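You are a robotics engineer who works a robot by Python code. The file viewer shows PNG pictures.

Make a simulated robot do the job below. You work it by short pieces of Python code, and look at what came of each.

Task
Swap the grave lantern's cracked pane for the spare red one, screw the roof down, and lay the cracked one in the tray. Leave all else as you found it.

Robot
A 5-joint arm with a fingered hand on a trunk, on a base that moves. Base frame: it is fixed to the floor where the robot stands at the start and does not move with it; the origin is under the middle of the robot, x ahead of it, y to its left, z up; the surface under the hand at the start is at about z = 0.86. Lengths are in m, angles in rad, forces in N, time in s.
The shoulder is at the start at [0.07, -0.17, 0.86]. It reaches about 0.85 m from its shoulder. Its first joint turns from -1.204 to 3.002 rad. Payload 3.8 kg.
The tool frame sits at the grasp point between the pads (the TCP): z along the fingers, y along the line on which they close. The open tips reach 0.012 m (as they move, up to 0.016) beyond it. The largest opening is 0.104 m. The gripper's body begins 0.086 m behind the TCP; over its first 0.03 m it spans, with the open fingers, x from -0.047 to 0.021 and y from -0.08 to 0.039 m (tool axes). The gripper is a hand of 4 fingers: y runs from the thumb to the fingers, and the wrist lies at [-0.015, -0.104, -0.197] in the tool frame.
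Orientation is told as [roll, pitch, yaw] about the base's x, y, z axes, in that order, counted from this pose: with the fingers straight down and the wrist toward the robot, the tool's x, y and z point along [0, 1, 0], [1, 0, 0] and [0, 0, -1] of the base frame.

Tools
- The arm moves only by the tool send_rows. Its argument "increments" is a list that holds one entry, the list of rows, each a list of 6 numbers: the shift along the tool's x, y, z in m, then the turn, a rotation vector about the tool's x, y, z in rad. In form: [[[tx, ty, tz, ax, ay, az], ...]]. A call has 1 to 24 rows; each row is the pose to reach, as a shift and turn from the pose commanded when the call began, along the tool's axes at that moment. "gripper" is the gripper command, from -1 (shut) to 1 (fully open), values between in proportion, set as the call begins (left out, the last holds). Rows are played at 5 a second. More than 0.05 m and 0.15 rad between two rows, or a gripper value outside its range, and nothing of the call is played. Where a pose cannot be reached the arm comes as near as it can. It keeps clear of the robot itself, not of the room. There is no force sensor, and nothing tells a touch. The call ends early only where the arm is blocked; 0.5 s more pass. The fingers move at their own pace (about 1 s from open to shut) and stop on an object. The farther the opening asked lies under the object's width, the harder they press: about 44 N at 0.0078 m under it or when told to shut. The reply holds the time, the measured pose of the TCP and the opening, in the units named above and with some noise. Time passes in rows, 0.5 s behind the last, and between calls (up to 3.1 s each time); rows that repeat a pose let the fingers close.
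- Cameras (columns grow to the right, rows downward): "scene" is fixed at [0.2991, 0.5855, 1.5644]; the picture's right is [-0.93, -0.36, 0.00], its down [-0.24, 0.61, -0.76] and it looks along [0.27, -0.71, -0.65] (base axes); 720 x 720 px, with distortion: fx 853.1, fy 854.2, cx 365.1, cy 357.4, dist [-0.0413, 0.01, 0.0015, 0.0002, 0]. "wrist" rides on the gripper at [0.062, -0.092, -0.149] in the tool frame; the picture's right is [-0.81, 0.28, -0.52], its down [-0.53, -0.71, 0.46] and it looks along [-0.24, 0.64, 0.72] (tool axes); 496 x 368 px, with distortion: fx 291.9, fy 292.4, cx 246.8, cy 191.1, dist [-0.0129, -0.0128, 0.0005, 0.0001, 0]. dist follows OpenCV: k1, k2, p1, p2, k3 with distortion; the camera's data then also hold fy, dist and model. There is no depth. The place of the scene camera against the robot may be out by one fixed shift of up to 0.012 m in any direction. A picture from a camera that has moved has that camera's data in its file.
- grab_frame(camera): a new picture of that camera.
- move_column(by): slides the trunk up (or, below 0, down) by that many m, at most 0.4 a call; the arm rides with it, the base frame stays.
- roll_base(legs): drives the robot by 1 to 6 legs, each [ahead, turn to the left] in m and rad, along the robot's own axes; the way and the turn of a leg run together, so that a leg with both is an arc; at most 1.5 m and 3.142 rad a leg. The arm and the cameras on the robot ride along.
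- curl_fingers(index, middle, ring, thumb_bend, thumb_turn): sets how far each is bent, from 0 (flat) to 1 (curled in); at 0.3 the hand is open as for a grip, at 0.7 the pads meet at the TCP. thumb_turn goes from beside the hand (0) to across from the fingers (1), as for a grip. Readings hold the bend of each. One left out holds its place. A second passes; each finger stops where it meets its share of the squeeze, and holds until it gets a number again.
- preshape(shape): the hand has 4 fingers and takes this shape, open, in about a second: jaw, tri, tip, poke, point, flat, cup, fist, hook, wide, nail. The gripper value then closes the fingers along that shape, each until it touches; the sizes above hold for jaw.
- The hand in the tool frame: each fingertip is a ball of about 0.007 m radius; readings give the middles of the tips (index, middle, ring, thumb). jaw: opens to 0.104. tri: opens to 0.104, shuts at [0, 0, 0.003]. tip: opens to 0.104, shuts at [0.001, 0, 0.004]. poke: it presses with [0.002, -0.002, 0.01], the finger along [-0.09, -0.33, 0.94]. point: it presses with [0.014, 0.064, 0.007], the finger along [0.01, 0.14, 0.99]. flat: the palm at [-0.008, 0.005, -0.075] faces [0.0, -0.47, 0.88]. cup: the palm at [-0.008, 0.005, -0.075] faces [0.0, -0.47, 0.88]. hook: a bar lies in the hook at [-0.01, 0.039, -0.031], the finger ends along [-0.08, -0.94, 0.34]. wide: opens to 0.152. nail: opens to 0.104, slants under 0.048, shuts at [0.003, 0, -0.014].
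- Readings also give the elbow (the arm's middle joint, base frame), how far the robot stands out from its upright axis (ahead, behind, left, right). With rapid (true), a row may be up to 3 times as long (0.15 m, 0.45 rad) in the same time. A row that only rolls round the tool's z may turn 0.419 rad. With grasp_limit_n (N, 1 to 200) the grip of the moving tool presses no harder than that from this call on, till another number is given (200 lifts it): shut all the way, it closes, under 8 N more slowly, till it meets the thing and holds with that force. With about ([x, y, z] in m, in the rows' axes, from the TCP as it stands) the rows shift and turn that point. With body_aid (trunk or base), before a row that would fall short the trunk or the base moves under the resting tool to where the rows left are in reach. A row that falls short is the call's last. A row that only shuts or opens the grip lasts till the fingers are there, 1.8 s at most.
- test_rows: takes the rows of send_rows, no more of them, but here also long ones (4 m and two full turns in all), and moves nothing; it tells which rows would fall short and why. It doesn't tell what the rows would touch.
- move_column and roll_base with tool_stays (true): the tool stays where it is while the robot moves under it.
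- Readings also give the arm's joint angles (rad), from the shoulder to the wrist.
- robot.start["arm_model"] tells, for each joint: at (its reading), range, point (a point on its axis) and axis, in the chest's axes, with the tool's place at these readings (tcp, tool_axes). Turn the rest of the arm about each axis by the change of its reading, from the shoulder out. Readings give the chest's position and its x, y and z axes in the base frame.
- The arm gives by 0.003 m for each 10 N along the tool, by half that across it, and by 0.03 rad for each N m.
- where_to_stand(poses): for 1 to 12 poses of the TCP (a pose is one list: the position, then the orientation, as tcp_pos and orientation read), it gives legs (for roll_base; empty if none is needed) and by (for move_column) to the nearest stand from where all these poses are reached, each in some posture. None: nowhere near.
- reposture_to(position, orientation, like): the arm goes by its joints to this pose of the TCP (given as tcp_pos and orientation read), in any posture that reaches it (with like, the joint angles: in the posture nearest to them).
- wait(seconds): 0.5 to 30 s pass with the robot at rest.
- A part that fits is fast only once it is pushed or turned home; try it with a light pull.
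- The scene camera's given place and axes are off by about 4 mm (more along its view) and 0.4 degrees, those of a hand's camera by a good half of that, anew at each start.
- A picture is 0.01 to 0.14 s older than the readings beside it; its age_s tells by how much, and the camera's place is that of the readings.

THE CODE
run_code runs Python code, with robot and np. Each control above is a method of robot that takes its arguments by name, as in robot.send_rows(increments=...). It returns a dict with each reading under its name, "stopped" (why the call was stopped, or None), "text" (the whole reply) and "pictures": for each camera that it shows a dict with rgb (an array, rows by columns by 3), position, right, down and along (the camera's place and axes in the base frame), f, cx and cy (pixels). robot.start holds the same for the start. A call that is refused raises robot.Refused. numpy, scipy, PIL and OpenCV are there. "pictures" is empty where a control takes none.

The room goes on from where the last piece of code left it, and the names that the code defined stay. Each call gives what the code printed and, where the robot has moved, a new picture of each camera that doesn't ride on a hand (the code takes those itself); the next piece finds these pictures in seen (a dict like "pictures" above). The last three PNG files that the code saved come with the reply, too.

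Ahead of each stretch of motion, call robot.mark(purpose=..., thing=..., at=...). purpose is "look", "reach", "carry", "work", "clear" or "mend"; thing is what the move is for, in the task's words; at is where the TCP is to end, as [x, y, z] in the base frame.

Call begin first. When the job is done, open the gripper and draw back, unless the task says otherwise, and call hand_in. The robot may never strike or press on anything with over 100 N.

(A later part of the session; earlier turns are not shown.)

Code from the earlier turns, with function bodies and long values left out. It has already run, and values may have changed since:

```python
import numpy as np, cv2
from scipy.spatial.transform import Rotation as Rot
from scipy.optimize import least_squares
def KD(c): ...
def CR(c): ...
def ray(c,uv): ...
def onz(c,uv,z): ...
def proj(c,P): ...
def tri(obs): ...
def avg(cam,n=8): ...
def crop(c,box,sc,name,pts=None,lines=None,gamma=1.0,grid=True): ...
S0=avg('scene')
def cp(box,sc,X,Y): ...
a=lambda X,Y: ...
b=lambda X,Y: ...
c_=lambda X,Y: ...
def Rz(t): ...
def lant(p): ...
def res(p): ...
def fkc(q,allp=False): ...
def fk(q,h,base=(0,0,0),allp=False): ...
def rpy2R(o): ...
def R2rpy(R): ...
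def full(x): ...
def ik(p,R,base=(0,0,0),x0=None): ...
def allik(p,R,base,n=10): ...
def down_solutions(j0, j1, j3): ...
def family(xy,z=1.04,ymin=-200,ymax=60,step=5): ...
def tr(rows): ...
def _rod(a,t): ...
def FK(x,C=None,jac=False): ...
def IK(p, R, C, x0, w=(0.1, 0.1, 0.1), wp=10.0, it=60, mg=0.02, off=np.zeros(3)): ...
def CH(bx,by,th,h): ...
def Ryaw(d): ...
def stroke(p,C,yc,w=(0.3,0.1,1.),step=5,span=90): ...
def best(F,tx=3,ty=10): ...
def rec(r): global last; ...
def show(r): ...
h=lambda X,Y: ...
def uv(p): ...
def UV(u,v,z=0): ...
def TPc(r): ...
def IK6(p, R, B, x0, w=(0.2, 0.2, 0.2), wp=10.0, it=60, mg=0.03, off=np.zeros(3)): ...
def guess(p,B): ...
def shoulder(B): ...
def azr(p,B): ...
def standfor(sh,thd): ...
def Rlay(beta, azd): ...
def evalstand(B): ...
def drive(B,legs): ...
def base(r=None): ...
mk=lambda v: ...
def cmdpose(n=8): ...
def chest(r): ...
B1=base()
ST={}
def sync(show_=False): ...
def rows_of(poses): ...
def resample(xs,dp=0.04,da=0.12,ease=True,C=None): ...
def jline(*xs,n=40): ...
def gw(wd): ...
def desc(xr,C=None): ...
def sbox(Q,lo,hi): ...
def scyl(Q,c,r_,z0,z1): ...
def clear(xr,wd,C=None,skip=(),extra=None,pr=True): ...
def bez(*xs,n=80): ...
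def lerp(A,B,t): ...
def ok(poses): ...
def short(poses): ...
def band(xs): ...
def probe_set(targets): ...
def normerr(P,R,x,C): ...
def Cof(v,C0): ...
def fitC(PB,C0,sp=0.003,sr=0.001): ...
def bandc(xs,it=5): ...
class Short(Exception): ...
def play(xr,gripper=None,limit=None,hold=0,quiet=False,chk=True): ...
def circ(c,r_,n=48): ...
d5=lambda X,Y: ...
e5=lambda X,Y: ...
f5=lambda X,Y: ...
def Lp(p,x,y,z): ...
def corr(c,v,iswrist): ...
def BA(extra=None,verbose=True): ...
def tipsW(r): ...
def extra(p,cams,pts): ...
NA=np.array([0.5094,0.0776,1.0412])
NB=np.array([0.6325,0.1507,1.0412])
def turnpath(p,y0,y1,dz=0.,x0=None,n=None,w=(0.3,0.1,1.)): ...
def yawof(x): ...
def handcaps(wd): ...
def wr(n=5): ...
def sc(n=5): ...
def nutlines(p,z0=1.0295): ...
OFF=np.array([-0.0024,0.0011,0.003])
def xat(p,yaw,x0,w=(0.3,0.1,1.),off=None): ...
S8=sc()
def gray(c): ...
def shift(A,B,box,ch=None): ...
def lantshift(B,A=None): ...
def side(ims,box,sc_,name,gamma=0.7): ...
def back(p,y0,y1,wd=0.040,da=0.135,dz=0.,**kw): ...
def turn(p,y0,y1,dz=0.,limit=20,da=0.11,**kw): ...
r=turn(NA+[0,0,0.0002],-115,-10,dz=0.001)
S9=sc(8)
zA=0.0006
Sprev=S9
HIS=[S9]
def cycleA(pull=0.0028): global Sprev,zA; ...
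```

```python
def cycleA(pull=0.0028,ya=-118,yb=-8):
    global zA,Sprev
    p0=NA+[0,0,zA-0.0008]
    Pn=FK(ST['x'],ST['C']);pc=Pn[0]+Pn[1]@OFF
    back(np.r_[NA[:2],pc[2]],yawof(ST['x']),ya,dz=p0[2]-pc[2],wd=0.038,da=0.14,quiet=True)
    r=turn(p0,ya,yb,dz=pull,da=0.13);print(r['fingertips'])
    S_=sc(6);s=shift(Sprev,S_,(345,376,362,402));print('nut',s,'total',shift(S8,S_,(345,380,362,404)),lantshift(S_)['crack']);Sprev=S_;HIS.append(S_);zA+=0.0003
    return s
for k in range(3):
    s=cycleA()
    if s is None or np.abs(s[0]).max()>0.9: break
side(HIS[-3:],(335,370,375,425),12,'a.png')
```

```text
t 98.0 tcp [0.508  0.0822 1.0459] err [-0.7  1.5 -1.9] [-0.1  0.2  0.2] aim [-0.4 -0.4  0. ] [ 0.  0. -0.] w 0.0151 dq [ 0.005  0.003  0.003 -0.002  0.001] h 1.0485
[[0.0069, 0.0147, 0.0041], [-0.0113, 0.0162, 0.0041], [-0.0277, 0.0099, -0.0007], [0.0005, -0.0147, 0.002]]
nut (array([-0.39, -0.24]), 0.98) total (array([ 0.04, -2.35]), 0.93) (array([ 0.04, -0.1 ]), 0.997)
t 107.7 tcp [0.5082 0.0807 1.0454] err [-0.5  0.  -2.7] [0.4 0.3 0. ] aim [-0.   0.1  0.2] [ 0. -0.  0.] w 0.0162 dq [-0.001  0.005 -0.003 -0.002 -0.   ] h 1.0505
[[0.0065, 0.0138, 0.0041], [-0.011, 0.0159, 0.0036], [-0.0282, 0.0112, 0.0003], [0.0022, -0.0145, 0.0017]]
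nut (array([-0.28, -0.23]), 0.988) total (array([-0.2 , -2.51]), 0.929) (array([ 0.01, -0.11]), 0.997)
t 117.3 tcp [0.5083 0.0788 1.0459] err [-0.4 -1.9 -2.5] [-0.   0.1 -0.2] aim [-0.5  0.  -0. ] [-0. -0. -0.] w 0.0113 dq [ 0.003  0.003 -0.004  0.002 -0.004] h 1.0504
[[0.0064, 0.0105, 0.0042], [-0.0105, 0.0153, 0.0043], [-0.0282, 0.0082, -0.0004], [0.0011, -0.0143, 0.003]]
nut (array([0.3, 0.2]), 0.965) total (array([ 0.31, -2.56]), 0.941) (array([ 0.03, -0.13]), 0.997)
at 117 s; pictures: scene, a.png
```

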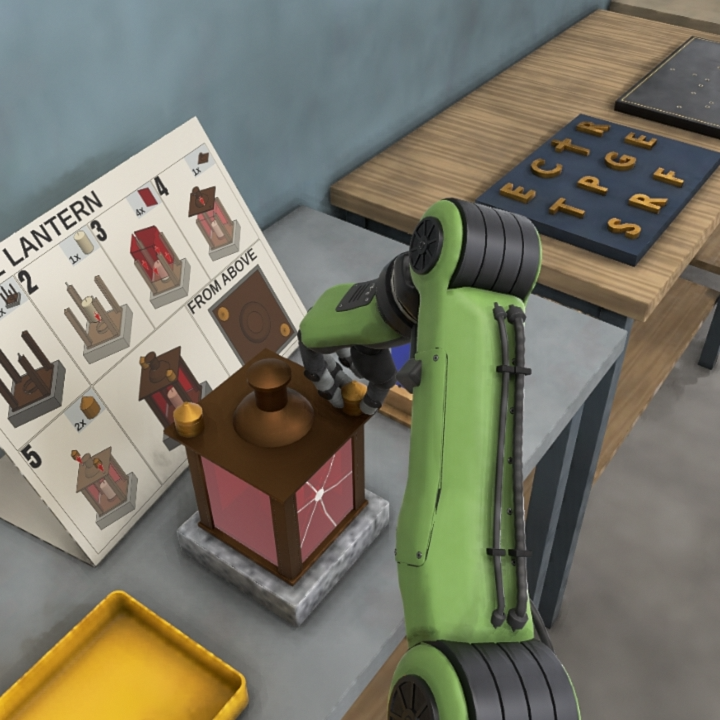

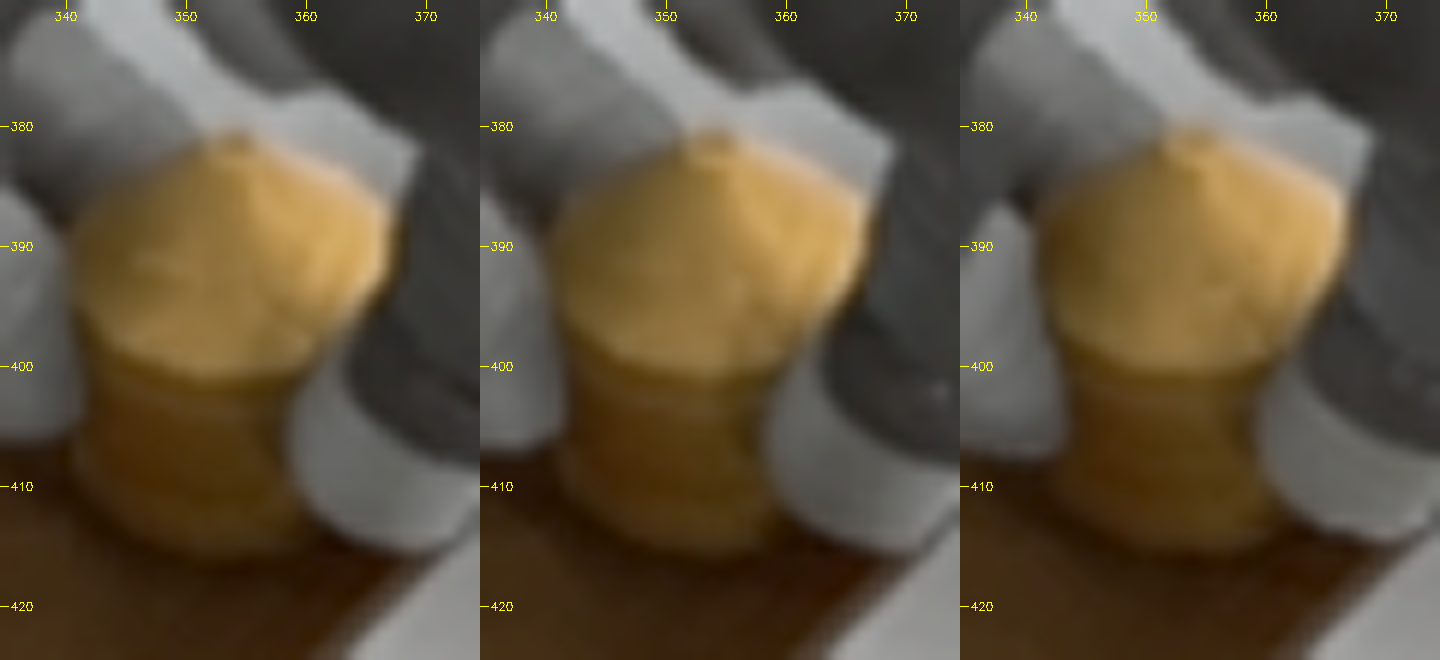

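```python
def rimy(c,x0=349,x1=357,y0=390,y1=406):
    g=c['rgb'][y0-2:y1+3,x0:x1,:2].astype(float).mean((1,2));d=g[:-2]-g[2:];d=d[1:-1]
    k=int(d.argmax());lo,hi=max(k-2,0),min(k+3,len(d));w_=np.maximum(d[lo:hi]-0.25*d[k],0)
    return round(y0+float((np.arange(lo,hi)*w_).sum()/w_.sum()),2)
print([rimy(c) for c in [S0,S8]+HIS])
for k in range(2):
    s=cycleA();print('rim',rimy(HIS[-1]))
    if s is None or np.abs(s[0]).max()>0.9: break
side(HIS[-3:],(335,370,375,425),12,'a.png')
```

```text
[402.02, 401.8, 401.84, 401.6, 401.38, 401.08, 400.97, 400.82, 400.73, 400.35, 400.18]
t 126.8 tcp [0.5108 0.0805 1.0474] err [ 2.1 -0.2 -1.3] [-0.2  0.1  0.1] aim [-0.3  0.  -0.3] [-0.  0. -0.] w 0.0135 dq [ 0.006  0.001 -0.001  0.003  0.   ] h 1.0499
[[0.0074, 0.0133, 0.0044], [-0.0116, 0.014, 0.0048], [-0.0284, 0.0075, 0.0005], [0.0011, -0.0153, 0.0019]]
nut (array([-0.62, -0.09]), 0.982) total (array([ 0.11, -2.6 ]), 0.941) (array([ 0.02, -0.12]), 0.996)
rim 399.95
t 135.6 tcp [0.5096 0.0814 1.0484] err [ 0.9  0.7 -0.6] [ 0.1  0.1 -0.1] aim [-0.4 -0.  -0.2] [ 0.  0. -0.] w 0.0149 dq [ 0.004  0.002  0.003 -0.004 -0.004] h 1.0503
[[0.0071, 0.0141, 0.0035], [-0.0109, 0.0145, 0.0054], [-0.0288, 0.01, 0.0007], [0.0009, -0.0153, 0.0019]]
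nut (array([-0.19, -0.22]), 0.988) total (array([ 0.09, -2.92]), 0.925) (array([ 0.03, -0.15]), 0.997)
rim 399.86
at 136 s; pictures: scene, a.png
```

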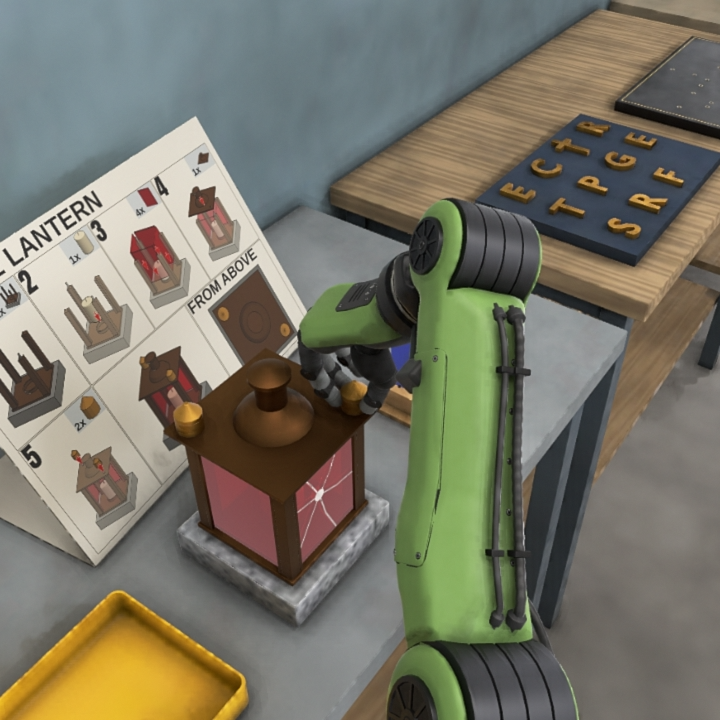

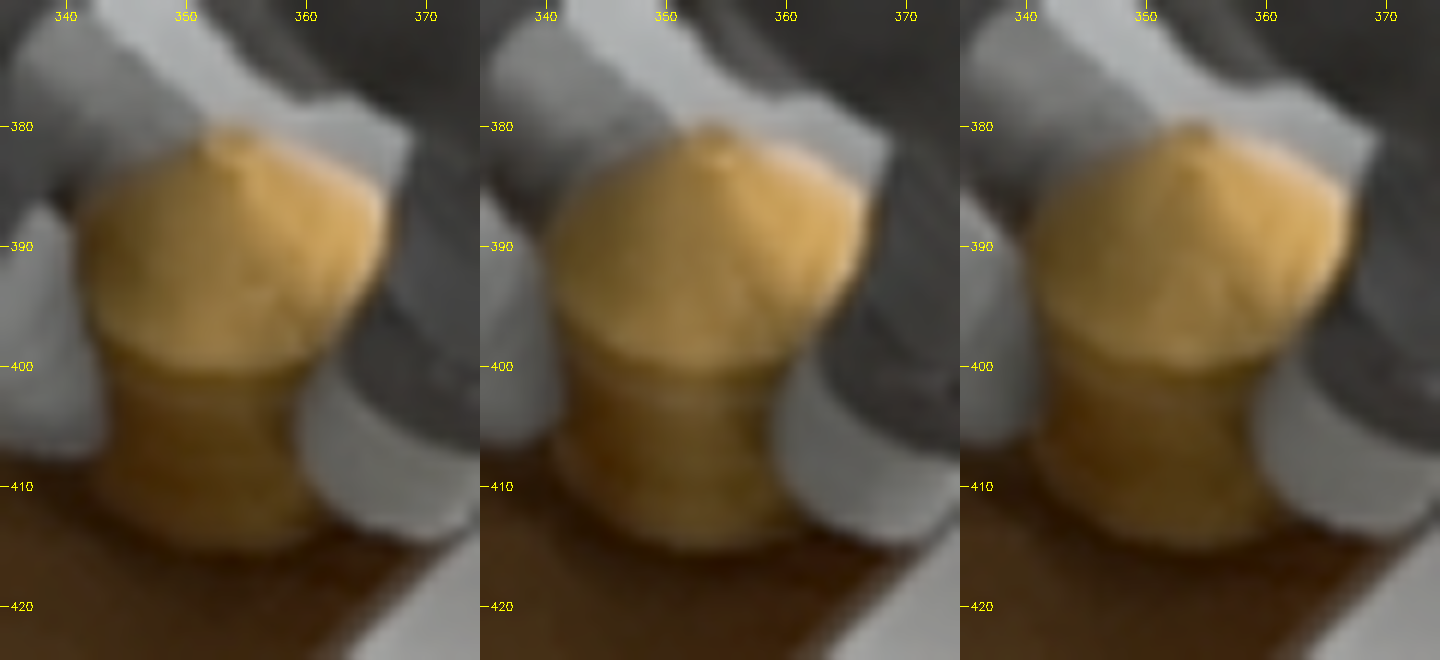

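```python
def runA(n):
    global zA
    for k in range(n):
        r0=rimy(HIS[-1],y0=386);zA=(402.02-r0)/810
        s=cycleA();r1=rimy(HIS[-1],y0=386);print('stroke',len(HIS)+1,'rim',r1)
        if s is None or np.abs(s[0]).max()>1.0 or r0-r1>0.6 or r0-r1<-0.15: print('CHANGE');break
    side(HIS[-3:],(335,370,375,425),12,'a.png')
runA(5)
```

```text
t 143.6 tcp [0.509  0.0805 1.0462] err [ 0.3 -0.2 -2.1] [ 0.1 -0.   0.2] aim [-0.3 -0.3  0. ] [0. 0. 0.] w 0.0148 dq [-0.001  0.001  0.     0.     0.001] h 1.05
[[0.0058, 0.0135, 0.0034], [-0.0109, 0.0156, 0.0048], [-0.0282, 0.0089, 0.0002], [0.0015, -0.0157, 0.0031]]
nut (array([ 0.29, -0.16]), 0.994) total (array([ 0.35, -3.25]), 0.923) (array([ 0.05, -0.15]), 0.997)
stroke 13 rim 399.63
t 153.4 tcp [0.5093 0.0815 1.0469] err [ 0.6  0.8 -1.7] [0.  0.3 0.1] aim [-0.6  0.1 -0.2] [ 0.  0. -0.] w 0.0132 dq [ 0.004  0.001  0.002 -0.002  0.001] h 1.0489
[[0.0069, 0.0134, 0.0033], [-0.0106, 0.0162, 0.0037], [-0.0281, 0.0089, -0.0002], [0.0018, -0.0149, 0.0014]]
nut (array([-0.99,  0.6 ]), 0.978) total (array([-0.21, -2.91]), 0.936) (array([ 0.05, -0.14]), 0.996)
stroke 14 rim 399.47
t 163.0 tcp [0.5082 0.0815 1.0488] err [-0.5  0.8 -0. ] [-0.   0.1 -0.3] aim [ 0.2  0.3 -0.3] [-0. -0.  0.] w 0.015 dq [ 0.004  0.001 -0.    -0.001 -0.006] h 1.0521
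[[0.0067, 0.0128, 0.0039], [-0.0107, 0.015, 0.0034], [-0.0287, 0.0087, 0.0003], [-0.0017, -0.0151, 0.0018]]
nut (array([-1.34, -1.3 ]), 0.927) total (array([-1.95, -4.18]), 0.887) (array([ 0.04, -0.13]), 0.997)
stroke 15 rim 399.37
CHANGE
at 163 s; pictures: scene, a.png
```

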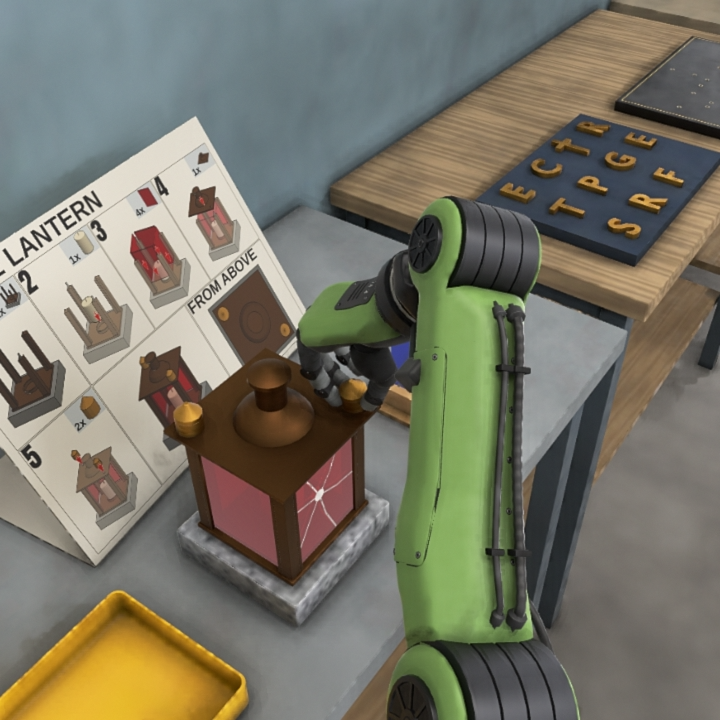

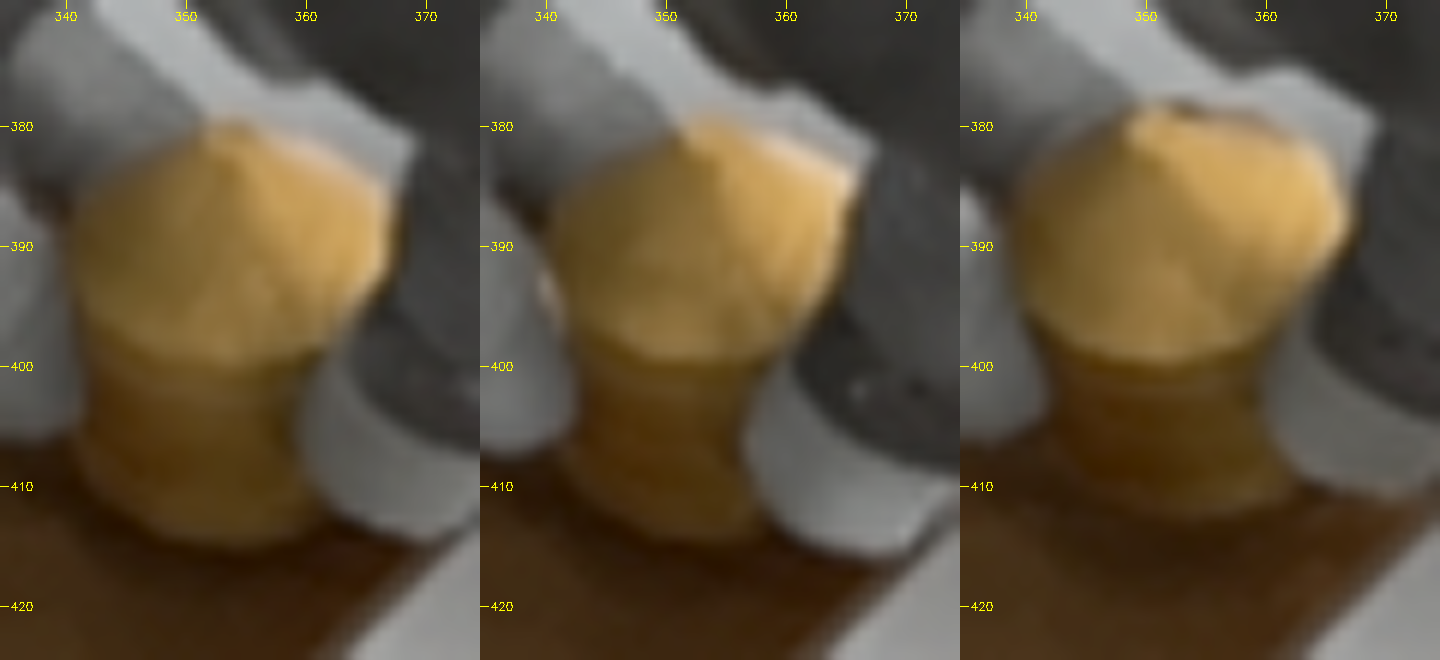

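```python
W10=wr(8);S10=sc(10);print(last['text'])
crop(W10,(210,210,280,285),14,'a.png',gamma=0.6)
crop(S10,(325,365,385,425),16,'b.png',gamma=0.6)
```

```text
time_s: 163.0
tcp_pos: [0.5082, 0.0815, 1.0488]
orientation: [-0.191, -0.019, -0.134]
gripper_width: 0.015
shape: jaw
bend: [0.65, 0.63, 0.69, 0.62, 1.0]
fingertips: [[0.0067, 0.0128, 0.0039], [-0.0107, 0.015, 0.0034], [-0.0287, 0.0087, 0.0003], [-0.0017, -0.0151, 0.0018]]
joint angles: [1.974, 1.56, 0.0, 0.771, 0.0, -1.772, -0.969]
elbow: [0.3259, 0.3373, 1.0777]
joints allow a turn about the tool's z of: [0.0, 0.0]
trunk travel left (down, up): [-0.503, 0.437]
robot x, y, heading: [-0.0312, 0.7082, 0.639]
stands out: [0.272, 0.272, 0.309, 0.88]
chest position: [-0.0284, 0.7111, 1.0521]
chest axes: [[0.8022, 0.597, -0.0004], [-0.597, 0.8022, -0.0001], [0.0002, 0.0003, 1.0]]
at 163 s; pictures: a.png, b.png
```

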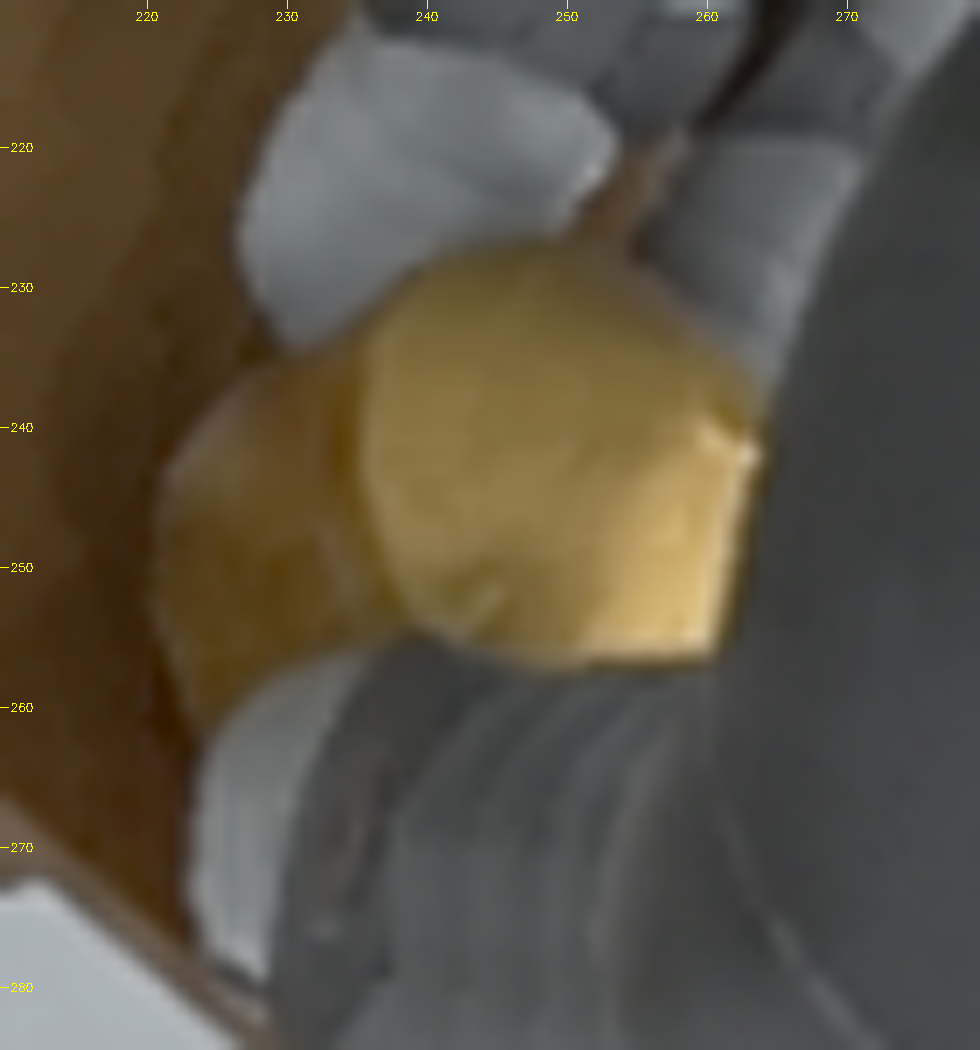

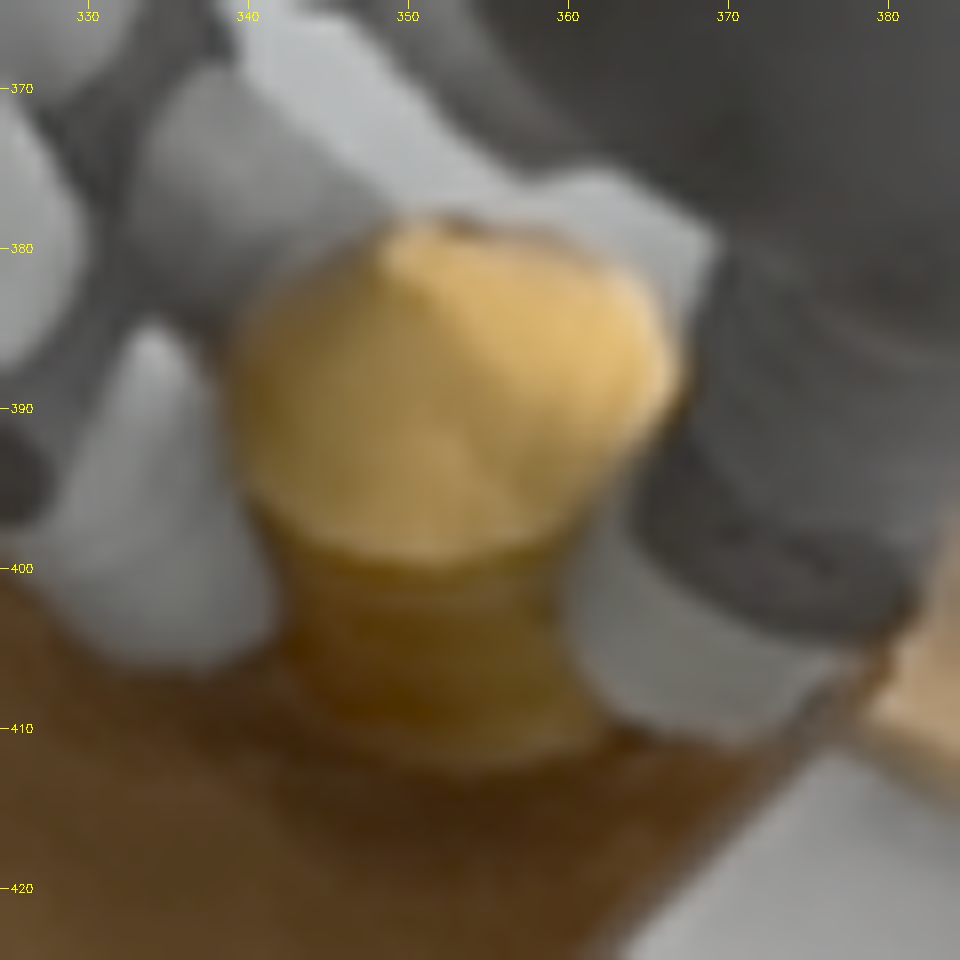

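```python
def nutgeo(v,n=90):
    R=Rot.from_rotvec([v[3],v[4],0]).as_matrix();t=np.linspace(0,2*np.pi,n);c=0.0118*np.c_[np.cos(t),np.sin(t),0*t]
    return dict(base=v[:3]+c@R.T,rim=v[:3]+(c+[0,0,0.018])@R.T,apex=v[:3]+R@[0,0,0.030],axis=R[:,2])
def pdist(q,poly):
    a_=poly[:-1];d=poly[1:]-a_;t=np.clip(((q-a_)*d).sum(1)/(d*d).sum(1),0,1);return np.linalg.norm(a_+d*t[:,None]-q,axis=1).min()
def fitnut(obs,v0,prior=None):
    def rs(v):
        g=nutgeo(v);r=[]
        for c,kind,qs in obs:
            pr=proj(c,g[kind])
            for q in qs: r+=list(pr[0]-q) if kind=='apex' else [pdist(np.array(q),pr)]
        if prior: r+=list(prior(v))
        return np.array(r)
    f=least_squares(rs,v0,x_scale=[.001]*3+[.05]*2);g=nutgeo(f.x);print('base',f.x[:3],'axis',g['axis'],'rms',np.sqrt(np.mean(f.fun**2)).round(2));return f.x,g
s_=lambda L:[cp((325,365),16,*q) for q in L];w_=lambda L:[cp((210,210),14,*q) for q in L]
v,g=fitnut([(S10,'apex',s_([(415,245)])),(S10,'rim',s_([(225,400),(262,510),(340,550),(430,562),(520,550),(680,360),(630,275),(555,235)])),(S10,'base',s_([(310,715),(400,760),(480,772),(560,755)])),
 (W10,'apex',w_([(745,410)])),(W10,'rim',w_([(365,400),(372,500),(405,610),(420,270),(520,243)])),(W10,'base',w_([(155,560),(170,470),(230,385),(190,725)]))],np.r_[NA[:2],1.035,0,0])
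P,R=TPc(last);nb=R.T@(v[:3]-P);nax=R.T@g['axis'];print('in tool',nb,nax)
crop(W10,(210,210,280,285),10,'a.png',gamma=0.6,lines=[g['base'],g['rim']],pts=[g['apex']])
crop(S10,(325,365,385,425),12,'b.png',gamma=0.6,lines=[g['base'],g['rim']],pts=[g['apex']])
```

```text
base [0.5091 0.0773 1.0361] axis [0.0185 0.1378 0.9903] rms 0.61
in tool [-0.0016  0.0012  0.0133] [-0.0515  0.0187 -0.9985]
at 163 s; pictures: a.png, b.png
```

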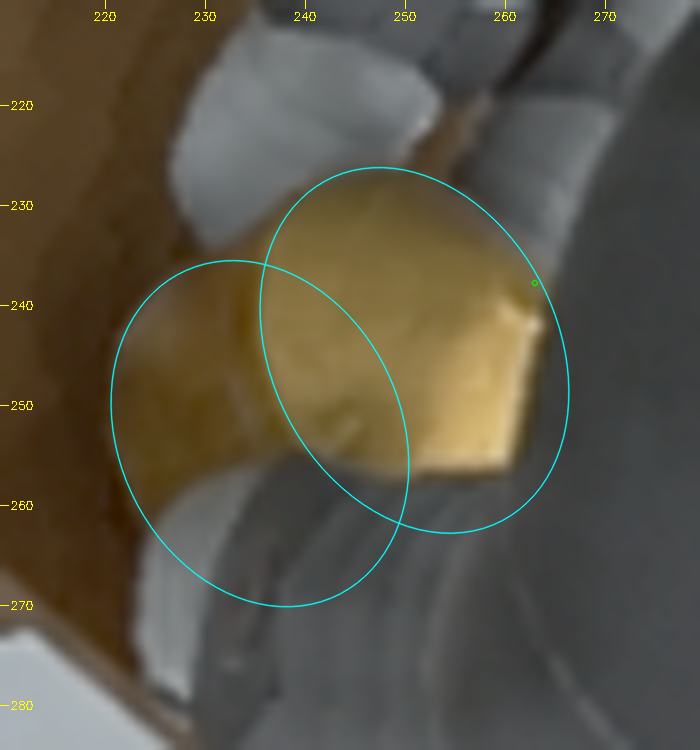

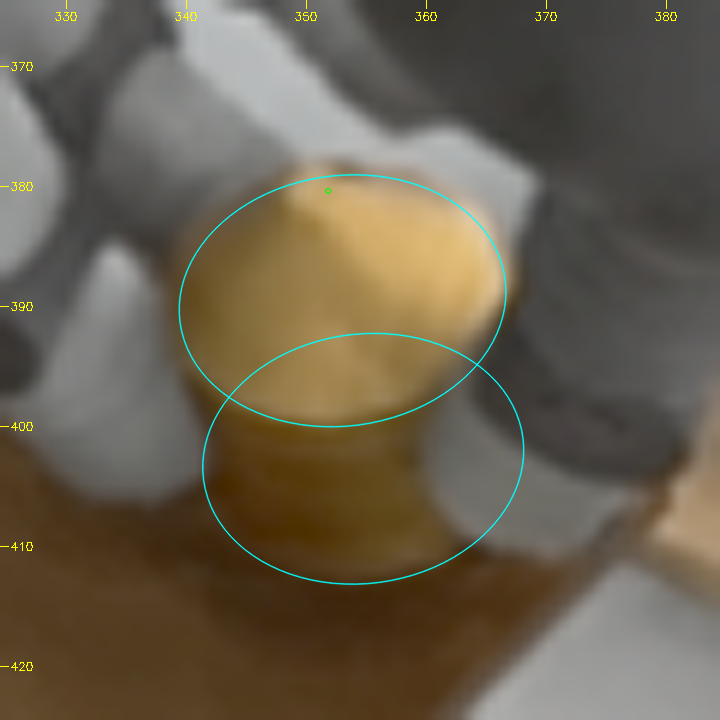

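```python
def align(ax):
    """tool-frame correction Rc: with R=Ryaw@Rc the tool-frame vector ax points straight up"""
    ax=np.array(ax)/np.linalg.norm(ax);t=np.array([0,0,-1.]);k=np.cross(ax,t);s=np.linalg.norm(k)
    return np.eye(3) if s<1e-9 else Rot.from_rotvec(k/s*np.arctan2(s,ax@t)).as_matrix()
def upright(p,off,ax,yaws,C=None,x0=None):
    """all yaws at which the held thing stands upright at p, trunk fixed"""
    C=C or ST['C'];Rc=align(ax);B=(C[0][0],C[0][1],np.arctan2(C[1][1,0],C[1][0,0]));x=guess(np.array(p),B) if x0 is None else x0;out=[]
    for y in yaws:
        x,e,o=IK(np.array(p),Ryaw(y)@Rc,C,x,w=(0.3,0.3,1),wp=30,off=np.array(off));out.append((np.degrees(np.linalg.norm(o))+e*3000,y,x))
    return out
def tool_obj(off,r_,hgt,ax=(0,0,-1)):
    return np.array([np.array(off)+np.array(ax)*z for z in np.linspace(r_,hgt-r_*0.5,5)]),np.full(5,r_)
spotA=UV(0.665,0.55,0.8605)
print(azr(spotA,B1))
U=upright(spotA,nb,nax,np.arange(-20,-90,-4.));print([(y,round(e,1)) for e,y,x in U])
e,ySA,xSA=min(upright(spotA,nb,nax,np.arange(-40,-80,-0.5)),key=lambda v:v[0]);print(e,ySA,xSA)
def xup(p,yaw,x0,off,ax,w=(0.3,0.3,0.1)):
    x,e,o=IK(np.array(p),Ryaw(yaw)@align(ax),ST['C'],x0,w=w,wp=30,off=np.array(off));assert e<6e-4,(e,p);return x
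from scipy.interpolate import CubicSpline,PchipInterpolator
def cpath(keys,off,ax,x0=None,n=120,w=(0.3,0.3,0.1),smooth=True):
    """keys: (point, yaw); the tool point 'off' follows a smooth curve through them"""
    K=np.array([np.r_[p,y] for p,y in keys]);s=np.r_[0,np.cumsum(np.linalg.norm(np.diff(K[:,:3],axis=0),axis=1)**0.75+1e-4)]
    f=PchipInterpolator(s,K);x=ST['x'] if x0 is None else x0;o=[]
    for t in np.linspace(0,s[-1],n):
        k=f(t);x=xup(k[:3],k[3],x,off,ax,w);o.append(x)
    return np.array(o)
def blend(xs,x0=None,x1=None,k=12):
    xs=np.array(xs);n=len(xs);t=np.clip(np.arange(n)/k,0,1);s=1-t*t*(3-2*t)
    if x0 is not None: xs=xs+np.outer(s,np.array(x0[:5])-xs[0])
    if x1 is not None: xs=xs+np.outer(s[::-1],np.array(x1[:5])-xs[-1])
    return xs
p0=FK(ST['x'],ST['C']);p0=p0[0]+p0[1]@nb
def jcurve(xk,n=150):
    xk=np.array([x[:5] for x in xk]);ps=np.array([FK(x,ST['C'])[0] for x in xk])
    s=np.r_[0,np.cumsum((np.linalg.norm(np.diff(ps,axis=0),axis=1)+0.1*np.abs(np.diff(xk,axis=0)).max(1))**0.8)]
    return PchipInterpolator(s,xk)(np.linspace(0,s[-1],n))
x1=xup(p0+[0,0,0.014],-10,ST['x'],nb,nax,w=(0.3,0.1,1))
x2=xup(p0+[-0.0,0.005,0.05],-20,x1,nb,nax,w=(0.3,0.2,0.3))
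x3=xup(UV(0.50,0.27,1.118),-35,x2,nb,nax,w=(0.3,0.3,0.3))
x4=xup(UV(0.60,0.41,1.07),-45,x3,nb,nax,w=(0.3,0.3,0.3))
x6=xup(spotA+[0,0,0.03],ySA,xSA,nb,nax);x5=xup(spotA+[-0.005,-0.01,0.10],ySA+5,x6,nb,nax)
x7=xup(spotA+[0,0,0.008],ySA,xSA,nb,nax)
xr=resample(jcurve([ST['x'],x1,x2,x3,x4,x5,x6,x7]),dp=0.035,da=0.11);desc(xr);clear(xr,0.016,extra=tool_obj(nb,0.012,0.03),skip=('nutA',))
```

```text
(np.float64(-20.511129887091624), np.float64(0.6960689670956408))
[(np.float64(-20.0), np.float64(10.5)), (np.float64(-24.0), np.float64(10.4)), (np.float64(-28.0), np.float64(9.7)), (np.float64(-32.0), np.float64(8.5)), (np.float64(-36.0), np.float64(6.9)), (np.float64(-40.0), np.float64(5.1)), (np.float64(-44.0), np.float64(3.1)), (np.float64(-48.0), np.float64(1.0)), (np.float64(-52.0), np.float64(1.2)), (np.float64(-56.0), np.float64(3.4)), (np.float64(-60.0), np.float64(5.7)), (np.float64(-64.0), np.float64(7.9)), (np.float64(-68.0), np.float64(10.1)), (np.float64(-72.0), np.float64(12.2)), (np.float64(-76.0), np.float64(14.3)), (np.float64(-80.0), np.float64(16.4)), (np.float64(-84.0), np.float64(18.4)), (np.float64(-88.0), np.float64(20.3))]
0.11691839778613003 -50.0 [ 1.0343  0.9967  0.7625 -1.5058  0.687 ]
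[ 1.94  1.55  0.82 -1.77 -0.92] tcp [0.509 0.081 1.065] uv [0.473 0.203] rpy [-12.  -2. -10.] elb [0.23 0.41 1.08] wr [0.36 0.22 1.26]
[ 1.91  1.55  0.88 -1.78 -0.81] tcp [0.507 0.083 1.085] uv [0.472 0.204] rpy [-12.  -5. -16.] elb [0.24 0.41 1.08] wr [0.35 0.23 1.27]
[ 1.87  1.54  0.93 -1.78 -0.68] tcp [0.509 0.088 1.101] uv [0.472 0.21 ] rpy [-10.  -7. -22.] elb [0.24 0.41 1.08] wr [0.35 0.25 1.28]
[ 1.81  1.52  0.99 -1.81 -0.53] tcp [0.519 0.105 1.118] uv [0.478 0.229] rpy [ -8.  -8. -28.] elb [0.24 0.42 1.08] wr [0.35 0.27 1.3 ]
[ 1.74  1.49  1.03 -1.84 -0.36] tcp [0.539 0.132 1.129] uv [0.49  0.259] rpy [ -5.  -8. -33.] elb [0.25 0.43 1.08] wr [0.37 0.3  1.31]
[ 1.68  1.45  1.03 -1.85 -0.22] tcp [0.564 0.155 1.13 ] uv [0.509 0.289] rpy [ -3.  -7. -37.] elb [0.26 0.44 1.08] wr [0.39 0.33 1.31]
[ 1.61  1.41  1.02 -1.83 -0.1 ] tcp [0.591 0.177 1.126] uv [0.53  0.316] rpy [ -2.  -7. -40.] elb [0.27 0.46 1.08] wr [0.41 0.36 1.31]
[ 1.56  1.37  1.01 -1.82 -0.  ] tcp [0.618 0.198 1.118] uv [0.551 0.343] rpy [ -1.  -6. -42.] elb [0.28 0.47 1.08] wr [0.43 0.39 1.3 ]
[ 1.5   1.33  0.99 -1.79  0.08] tcp [0.644 0.219 1.107] uv [0.57 0.37] rpy [ -0.  -6. -43.] elb [0.28 0.48 1.07] wr [0.45 0.42 1.29]
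[ 1.46  1.28  0.97 -1.77  0.16] tcp [0.667 0.24  1.093] uv [0.588 0.396] rpy [ -0.  -6. -43.] elb [0.29 0.5  1.07] wr [0.47 0.44 1.28]
[ 1.41  1.24  0.95 -1.75  0.21] tcp [0.69  0.262 1.077] uv [0.605 0.423] rpy [ -0.  -5. -43.] elb [0.29 0.51 1.06] wr [0.49 0.47 1.26]
[ 1.38  1.2   0.92 -1.72  0.24] tcp [0.711 0.284 1.059] uv [0.62  0.449] rpy [ -1.  -4. -42.] elb [0.3  0.53 1.06] wr [0.51 0.49 1.25]
[ 1.36  1.15  0.89 -1.68  0.27] tcp [0.73  0.306 1.04 ] uv [0.634 0.475] rpy [ -1.  -4. -41.] elb [0.3  0.54 1.05] wr [0.52 0.52 1.23]
[ 1.34  1.11  0.85 -1.65  0.3 ] tcp [0.748 0.327 1.019] uv [0.645 0.5  ] rpy [ -1.  -3. -40.] elb [0.31 0.55 1.04] wr [0.54 0.54 1.21]
[ 1.31  1.07  0.82 -1.61  0.33] tcp [0.764 0.348 0.996] uv [0.656 0.525] rpy [ -2.  -2. -39.] elb [0.31 0.57 1.04] wr [0.55 0.56 1.19]
[ 1.25  1.04  0.79 -1.57  0.39] tcp [0.776 0.365 0.968] uv [0.663 0.544] rpy [ -2.  -2. -39.] elb [0.31 0.58 1.03] wr [0.56 0.58 1.16]
[ 1.17  1.02  0.79 -1.55  0.51] tcp [0.779 0.371 0.934] uv [0.665 0.551] rpy [ -2.  -1. -44.] elb [0.31 0.58 1.01] wr [0.57 0.6  1.13]
[ 1.08  1.01  0.78 -1.53  0.62] tcp [0.78  0.373 0.899] uv [0.665 0.553] rpy [ -3.  -1. -48.] elb [0.31 0.58 0.99] wr [0.57 0.61 1.09]
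[ 1.05  1.    0.77 -1.51  0.66] tcp [0.78  0.373 0.882] uv [0.665 0.553] rpy [ -3.  -1. -49.] elb [0.31 0.58 0.99] wr [0.57 0.61 1.08]
clear {'table': (0.0085, 18, 13), 'knob': (0.0106, 0, 4), 'roof': (0.0231, 0, 13), 'body': (0.0261, 0, 13), 'tray': (0.0346, 18, 2), 'nutB': (0.0471, 8, 7)}
at 163 s; pictures: none, as the robot has not moved
```

```python
x8=xup(spotA+[0,0,0.003],ySA,xSA,nb,nax);x9=xup(spotA+[0,0,-0.0005],ySA,xSA,nb,nax)
xa=xup(p0+[0,0,0.006],-9,ST['x'],nb,nax,w=(0.3,0.1,1))
rows=[xa]+list(xr)+[x8,x9]
print(tr(rows_of([FK(x,ST['C']) for x in rows])))
robot.mark(purpose='carry',thing='roof nut',at=list(map(float,FK(x9,ST['C'])[0])))
r=play(rows);print(r['fingertips'])
W11=wr();S11=sc(8)
crop(W11,(170,170,330,330),6,'a.png',gamma=0.7,lines=nutlines(spotA,0.86))
crop(S11,(325,375,385,425),16,'b.png',gamma=0.6)
```

```text
every row is in reach
fingertips at the last pose, as now bent (base frame): [[0.793, 0.368, 0.869], [0.781, 0.354, 0.87], [0.764, 0.348, 0.875], [0.769, 0.384, 0.871]]
t 164.9 tcp [0.5575 0.1476 1.1298] err [-222.6 -225.7  256.7] [ -7.    0.6 -13.4] aim [-224.9 -224.8  255. ] [ -7.3   0.6 -13.6] w 0.0148 dq [ 0.659  0.465  0.265 -0.335 -0.943] h 1.0515
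time_s: 164.9
tcp_pos: [0.5575, 0.1476, 1.1298]
orientation: [-0.059, -0.128, -0.629]
gripper_width: 0.0148
shape: jaw
bend: [0.65, 0.64, 0.69, 0.62, 1.0]
fingertips: [[0.0067, 0.0128, 0.0039], [-0.0115, 0.0146, 0.0039], [-0.0287, 0.0087, 0.0003], [-0.0017, -0.0151, 0.0018]]
joint angles: [1.693, 1.461, 0.0, 1.026, 0.0, -1.84, -0.258]
elbow: [0.3553, 0.3641, 1.0849]
out of reach, approached as far as the arm can: row 7 (row 7: the arm can't take that pose from this posture; short by 0.012 m and 0.017 rad)
joints allow a turn about the tool's z of: [0.349, 0.0]
trunk travel left (down, up): [-0.503, 0.437]
robot x, y, heading: [-0.0312, 0.7082, 0.638]
stands out: [0.272, 0.272, 0.309, 0.854]
chest position: [-0.0295, 0.7097, 1.0515]
chest axes: [[0.8023, 0.5969, 0.0004], [-0.5969, 0.8023, 0.0005], [0.0, -0.0006, 1.0]]
cmd [0.5552 0.1484 1.1281] [ -3.4009  -7.677  -35.8282] off manifold 0.0006 [ 0.7639  0.0485 -0.0659]
Traceback (most recent call last):
  File "code43", line 7, in <module>
    r=play(rows);print(r['fingertips'])
  File "code23", line 22, in play
    print(r['text']);sync(True);raise Short()
                                ^^^^^^^^^^^^^
Short
at 165 s; pictures: scene
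```

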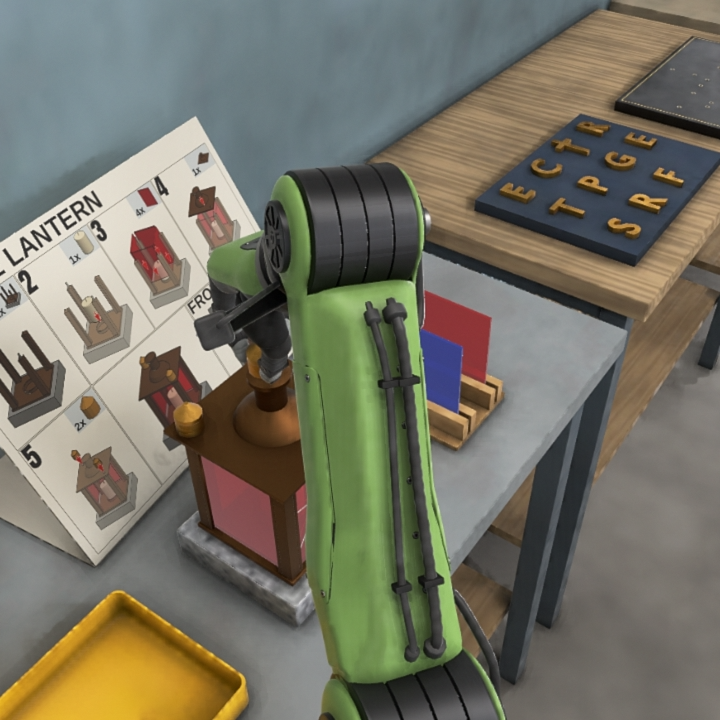

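```python
_play=play
def go(xr,gripper=None,limit=None,tries=3,**kw):
    """play; after a spurious early stop in free air carry on with the rows left"""
    xr=list(xr)
    for k in range(tries):
        try: return _play(xr,gripper=gripper,limit=limit,**kw)
        except Short:
            if last['stopped']: raise
            d=[np.abs(np.array(x)-ST['x']).max() for x in xr];i=int(np.argmin(d))
            if i<len(xr)-1 and np.abs(np.array(xr[i+1])-ST['x']).max()<np.abs(np.array(xr[i+1])-np.array(xr[i])).max(): i+=1
            xr=xr[i:];gripper=None
    raise Short()
dense=jcurve([xa,x1,x2,x3,x4,x5,x6,x7]);i=int(np.argmin(np.abs(dense-ST['x']).max(1)))
rows=list(resample(dense[i:],dp=0.027,da=0.1))+[x8,x9];print(len(rows))
r=go(rows);print(r['fingertips'])
W11=wr();S11=sc(8)
crop(W11,(170,170,330,330),6,'a.png',gamma=0.7,lines=nutlines(spotA,0.86))
crop(S11,(325,375,385,425),16,'b.png',gamma=0.6)
```

```text
20
t 169.5 tcp [0.78   0.373  0.8731] err [-0.1 -0.3 -0. ] [ 0.2 -0.1  0.1] aim [-0.2  0.1 -0. ] [-0.  0. -0.] w 0.015 dq [ 0.004  0.006  0.003 -0.008 -0.003] h 1.0491
[[0.0067, 0.0128, 0.0039], [-0.012, 0.0141, 0.0041], [-0.0287, 0.0087, 0.0003], [-0.0017, -0.0151, 0.0018]]
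at 169 s; pictures: scene, a.png, b.png
```

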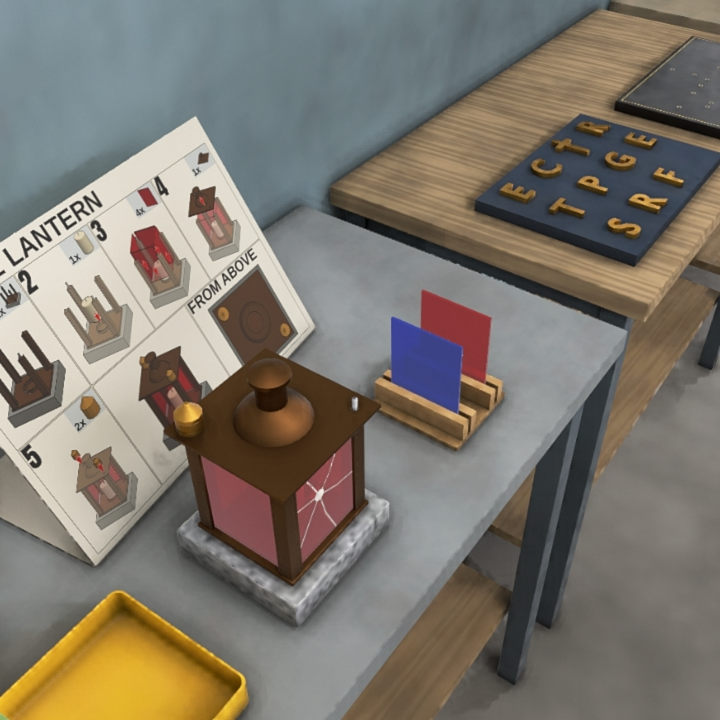

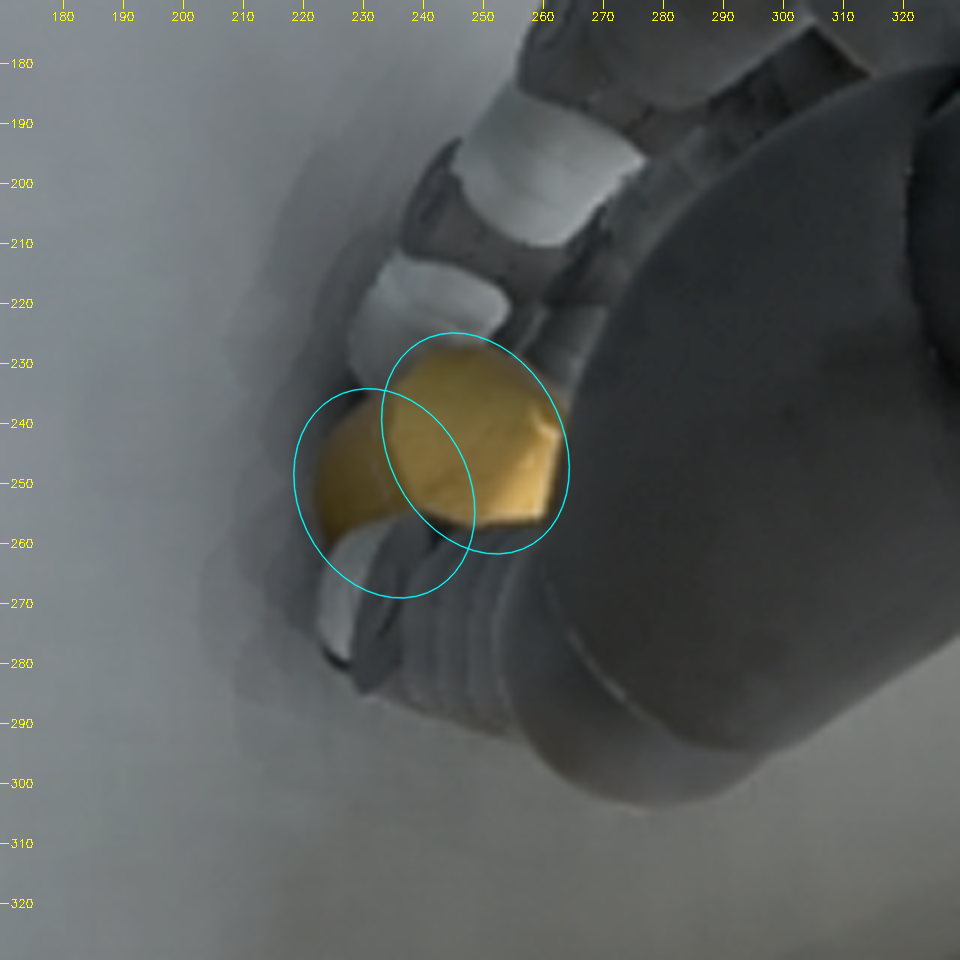

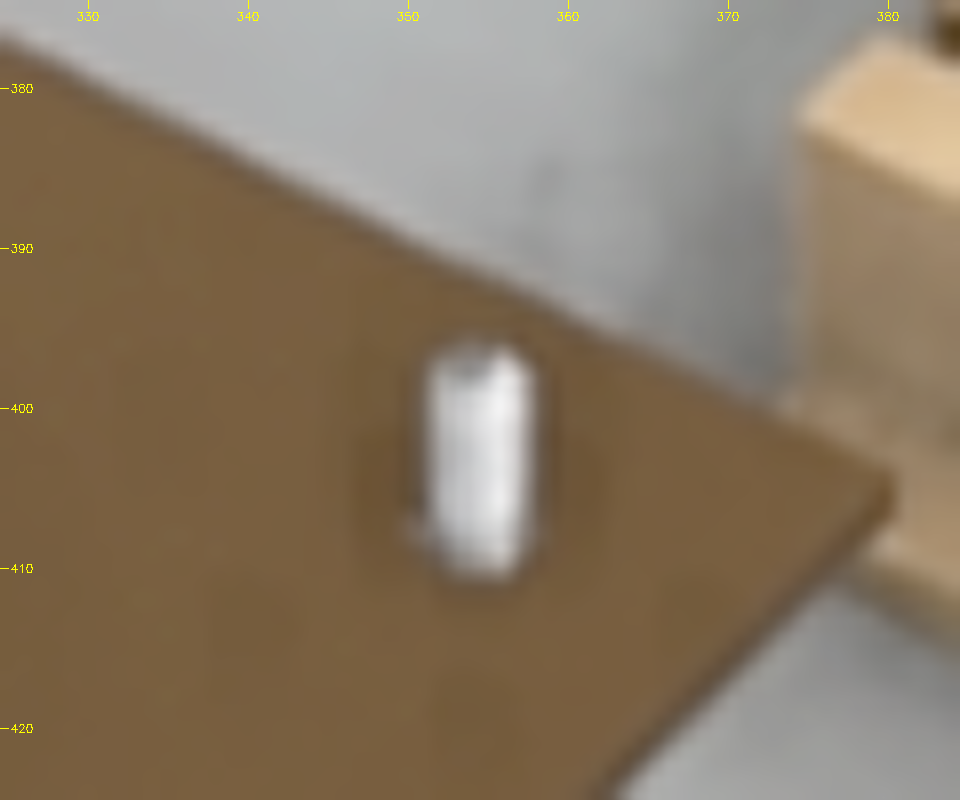

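```python
def column(by,**kw):
    r=rec(robot.move_column(by=float(by),**kw));ST['C']=(ST['C'][0]+[0,0,by],ST['C'][1]);P0=ST['P'].copy();sync()
    Pm,Rm=TPc(r);print('t',r['time_s'],'column',by,'tcp',Pm,'aim moved',ST['P']-P0,'h',r['chest position'][2],'C',ST['C'][0][2],r['stopped'],r['trunk travel left (down, up)']);return r
for hh in (1.08,1.085,1.09):
    F=stroke(NB+[0,0,0.004],(np.r_[ST['C'][0][:2],hh],ST['C'][1]),-40,span=60,step=10)
    print(hh,' '.join(f"{y}:({o[0]:.1f},{o[1]:.1f}{'!' if e>3e-4 else ''})" for y,(x,e,o) in F.items()))
print({y:clear([F[y][0]],0.038,C=(np.r_[ST['C'][0][:2],hh],ST['C'][1]),pr=False,skip=('nutB','body','nutA')) for y in (-100,-90,0,10,20)})
xSA_rel=ST['x'].copy();PA_rel=FK(ST['x'],ST['C'])
robot.mark(purpose='clear',thing='roof nut',at=list(map(float,ST['P']+[0,0,0.035])))
r=play([ST['x']],gripper=gw(0.042))
W12=wr()
r=column(0.035)
W13=wr()
crop(W12,(170,170,330,330),6,'a.png',gamma=0.7,lines=nutlines(spotA,0.86))
crop(W13,(150,190,310,350),6,'b.png',gamma=0.7,lines=nutlines(spotA,0.86))
```

```text
1.08 -100:(-0.6,13.8) -90:(-0.7,9.5) -80:(-0.6,5.6) -70:(-0.3,1.9) -60:(0.3,-1.4) -50:(1.4,-3.4) -40:(2.4,-1.5) -30:(1.5,1.9) -20:(-0.0,-0.0) -10:(-0.8,-4.1) 0:(-1.1,-8.4) 10:(-1.2,-12.6) 20:(-1.0,-16.9)
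1.085 -100:(-0.6,13.1) -90:(-0.6,8.8) -80:(-0.5,4.8) -70:(-0.1,1.0) -60:(0.5,-2.4) -50:(1.7,-4.4) -40:(2.9,-1.7) -30:(1.9,2.6) -20:(0.3,0.8) -10:(-0.6,-3.3) 0:(-1.0,-7.7) 10:(-1.1,-12.1) 20:(-1.0,-16.4)
1.09 -100:(-0.5,12.4) -90:(-0.5,8.0) -80:(-0.4,4.0) -70:(-0.0,0.1) -60:(0.8,-3.4) -50:(2.1,-5.3) -40:(3.5,-1.9) -30:(2.4,3.3) -20:(0.5,1.6) -10:(-0.5,-2.6) 0:(-0.9,-7.1) 10:(-1.0,-11.5) 20:(-0.9,-15.9)
{-100: {'knob': (-0.0095, 0, 8), 'roof': (0.0026, 0, 5)}, -90: {'knob': (-0.0012, 0, 8), 'roof': (0.0034, 0, 5)}, 0: {'roof': (0.005, 0, 0), 'knob': (0.0114, 0, 2)}, 10: {'roof': (0.0048, 0, 3), 'knob': (0.0084, 0, 2)}, 20: {'roof': (0.0038, 0, 3), 'knob': (0.0051, 0, 2)}}
t 170.8 tcp [0.7802 0.3714 0.8741] err [ 0.1 -1.9  1. ] [0.2 0.1 0.2] aim [-0.1 -0.5  0.3] [ 0. -0.  0.] w 0.0415 dq [ 0.006  0.004  0.    -0.003 -0.003] h 1.0491
t 171.8 column 0.035 tcp [0.78   0.3733 0.91  ] aim moved [-0.0001  0.      0.0361] h 1.0856 C 1.0855 None [-0.538, 0.402]
at 172 s; pictures: scene, a.png, b.png
```

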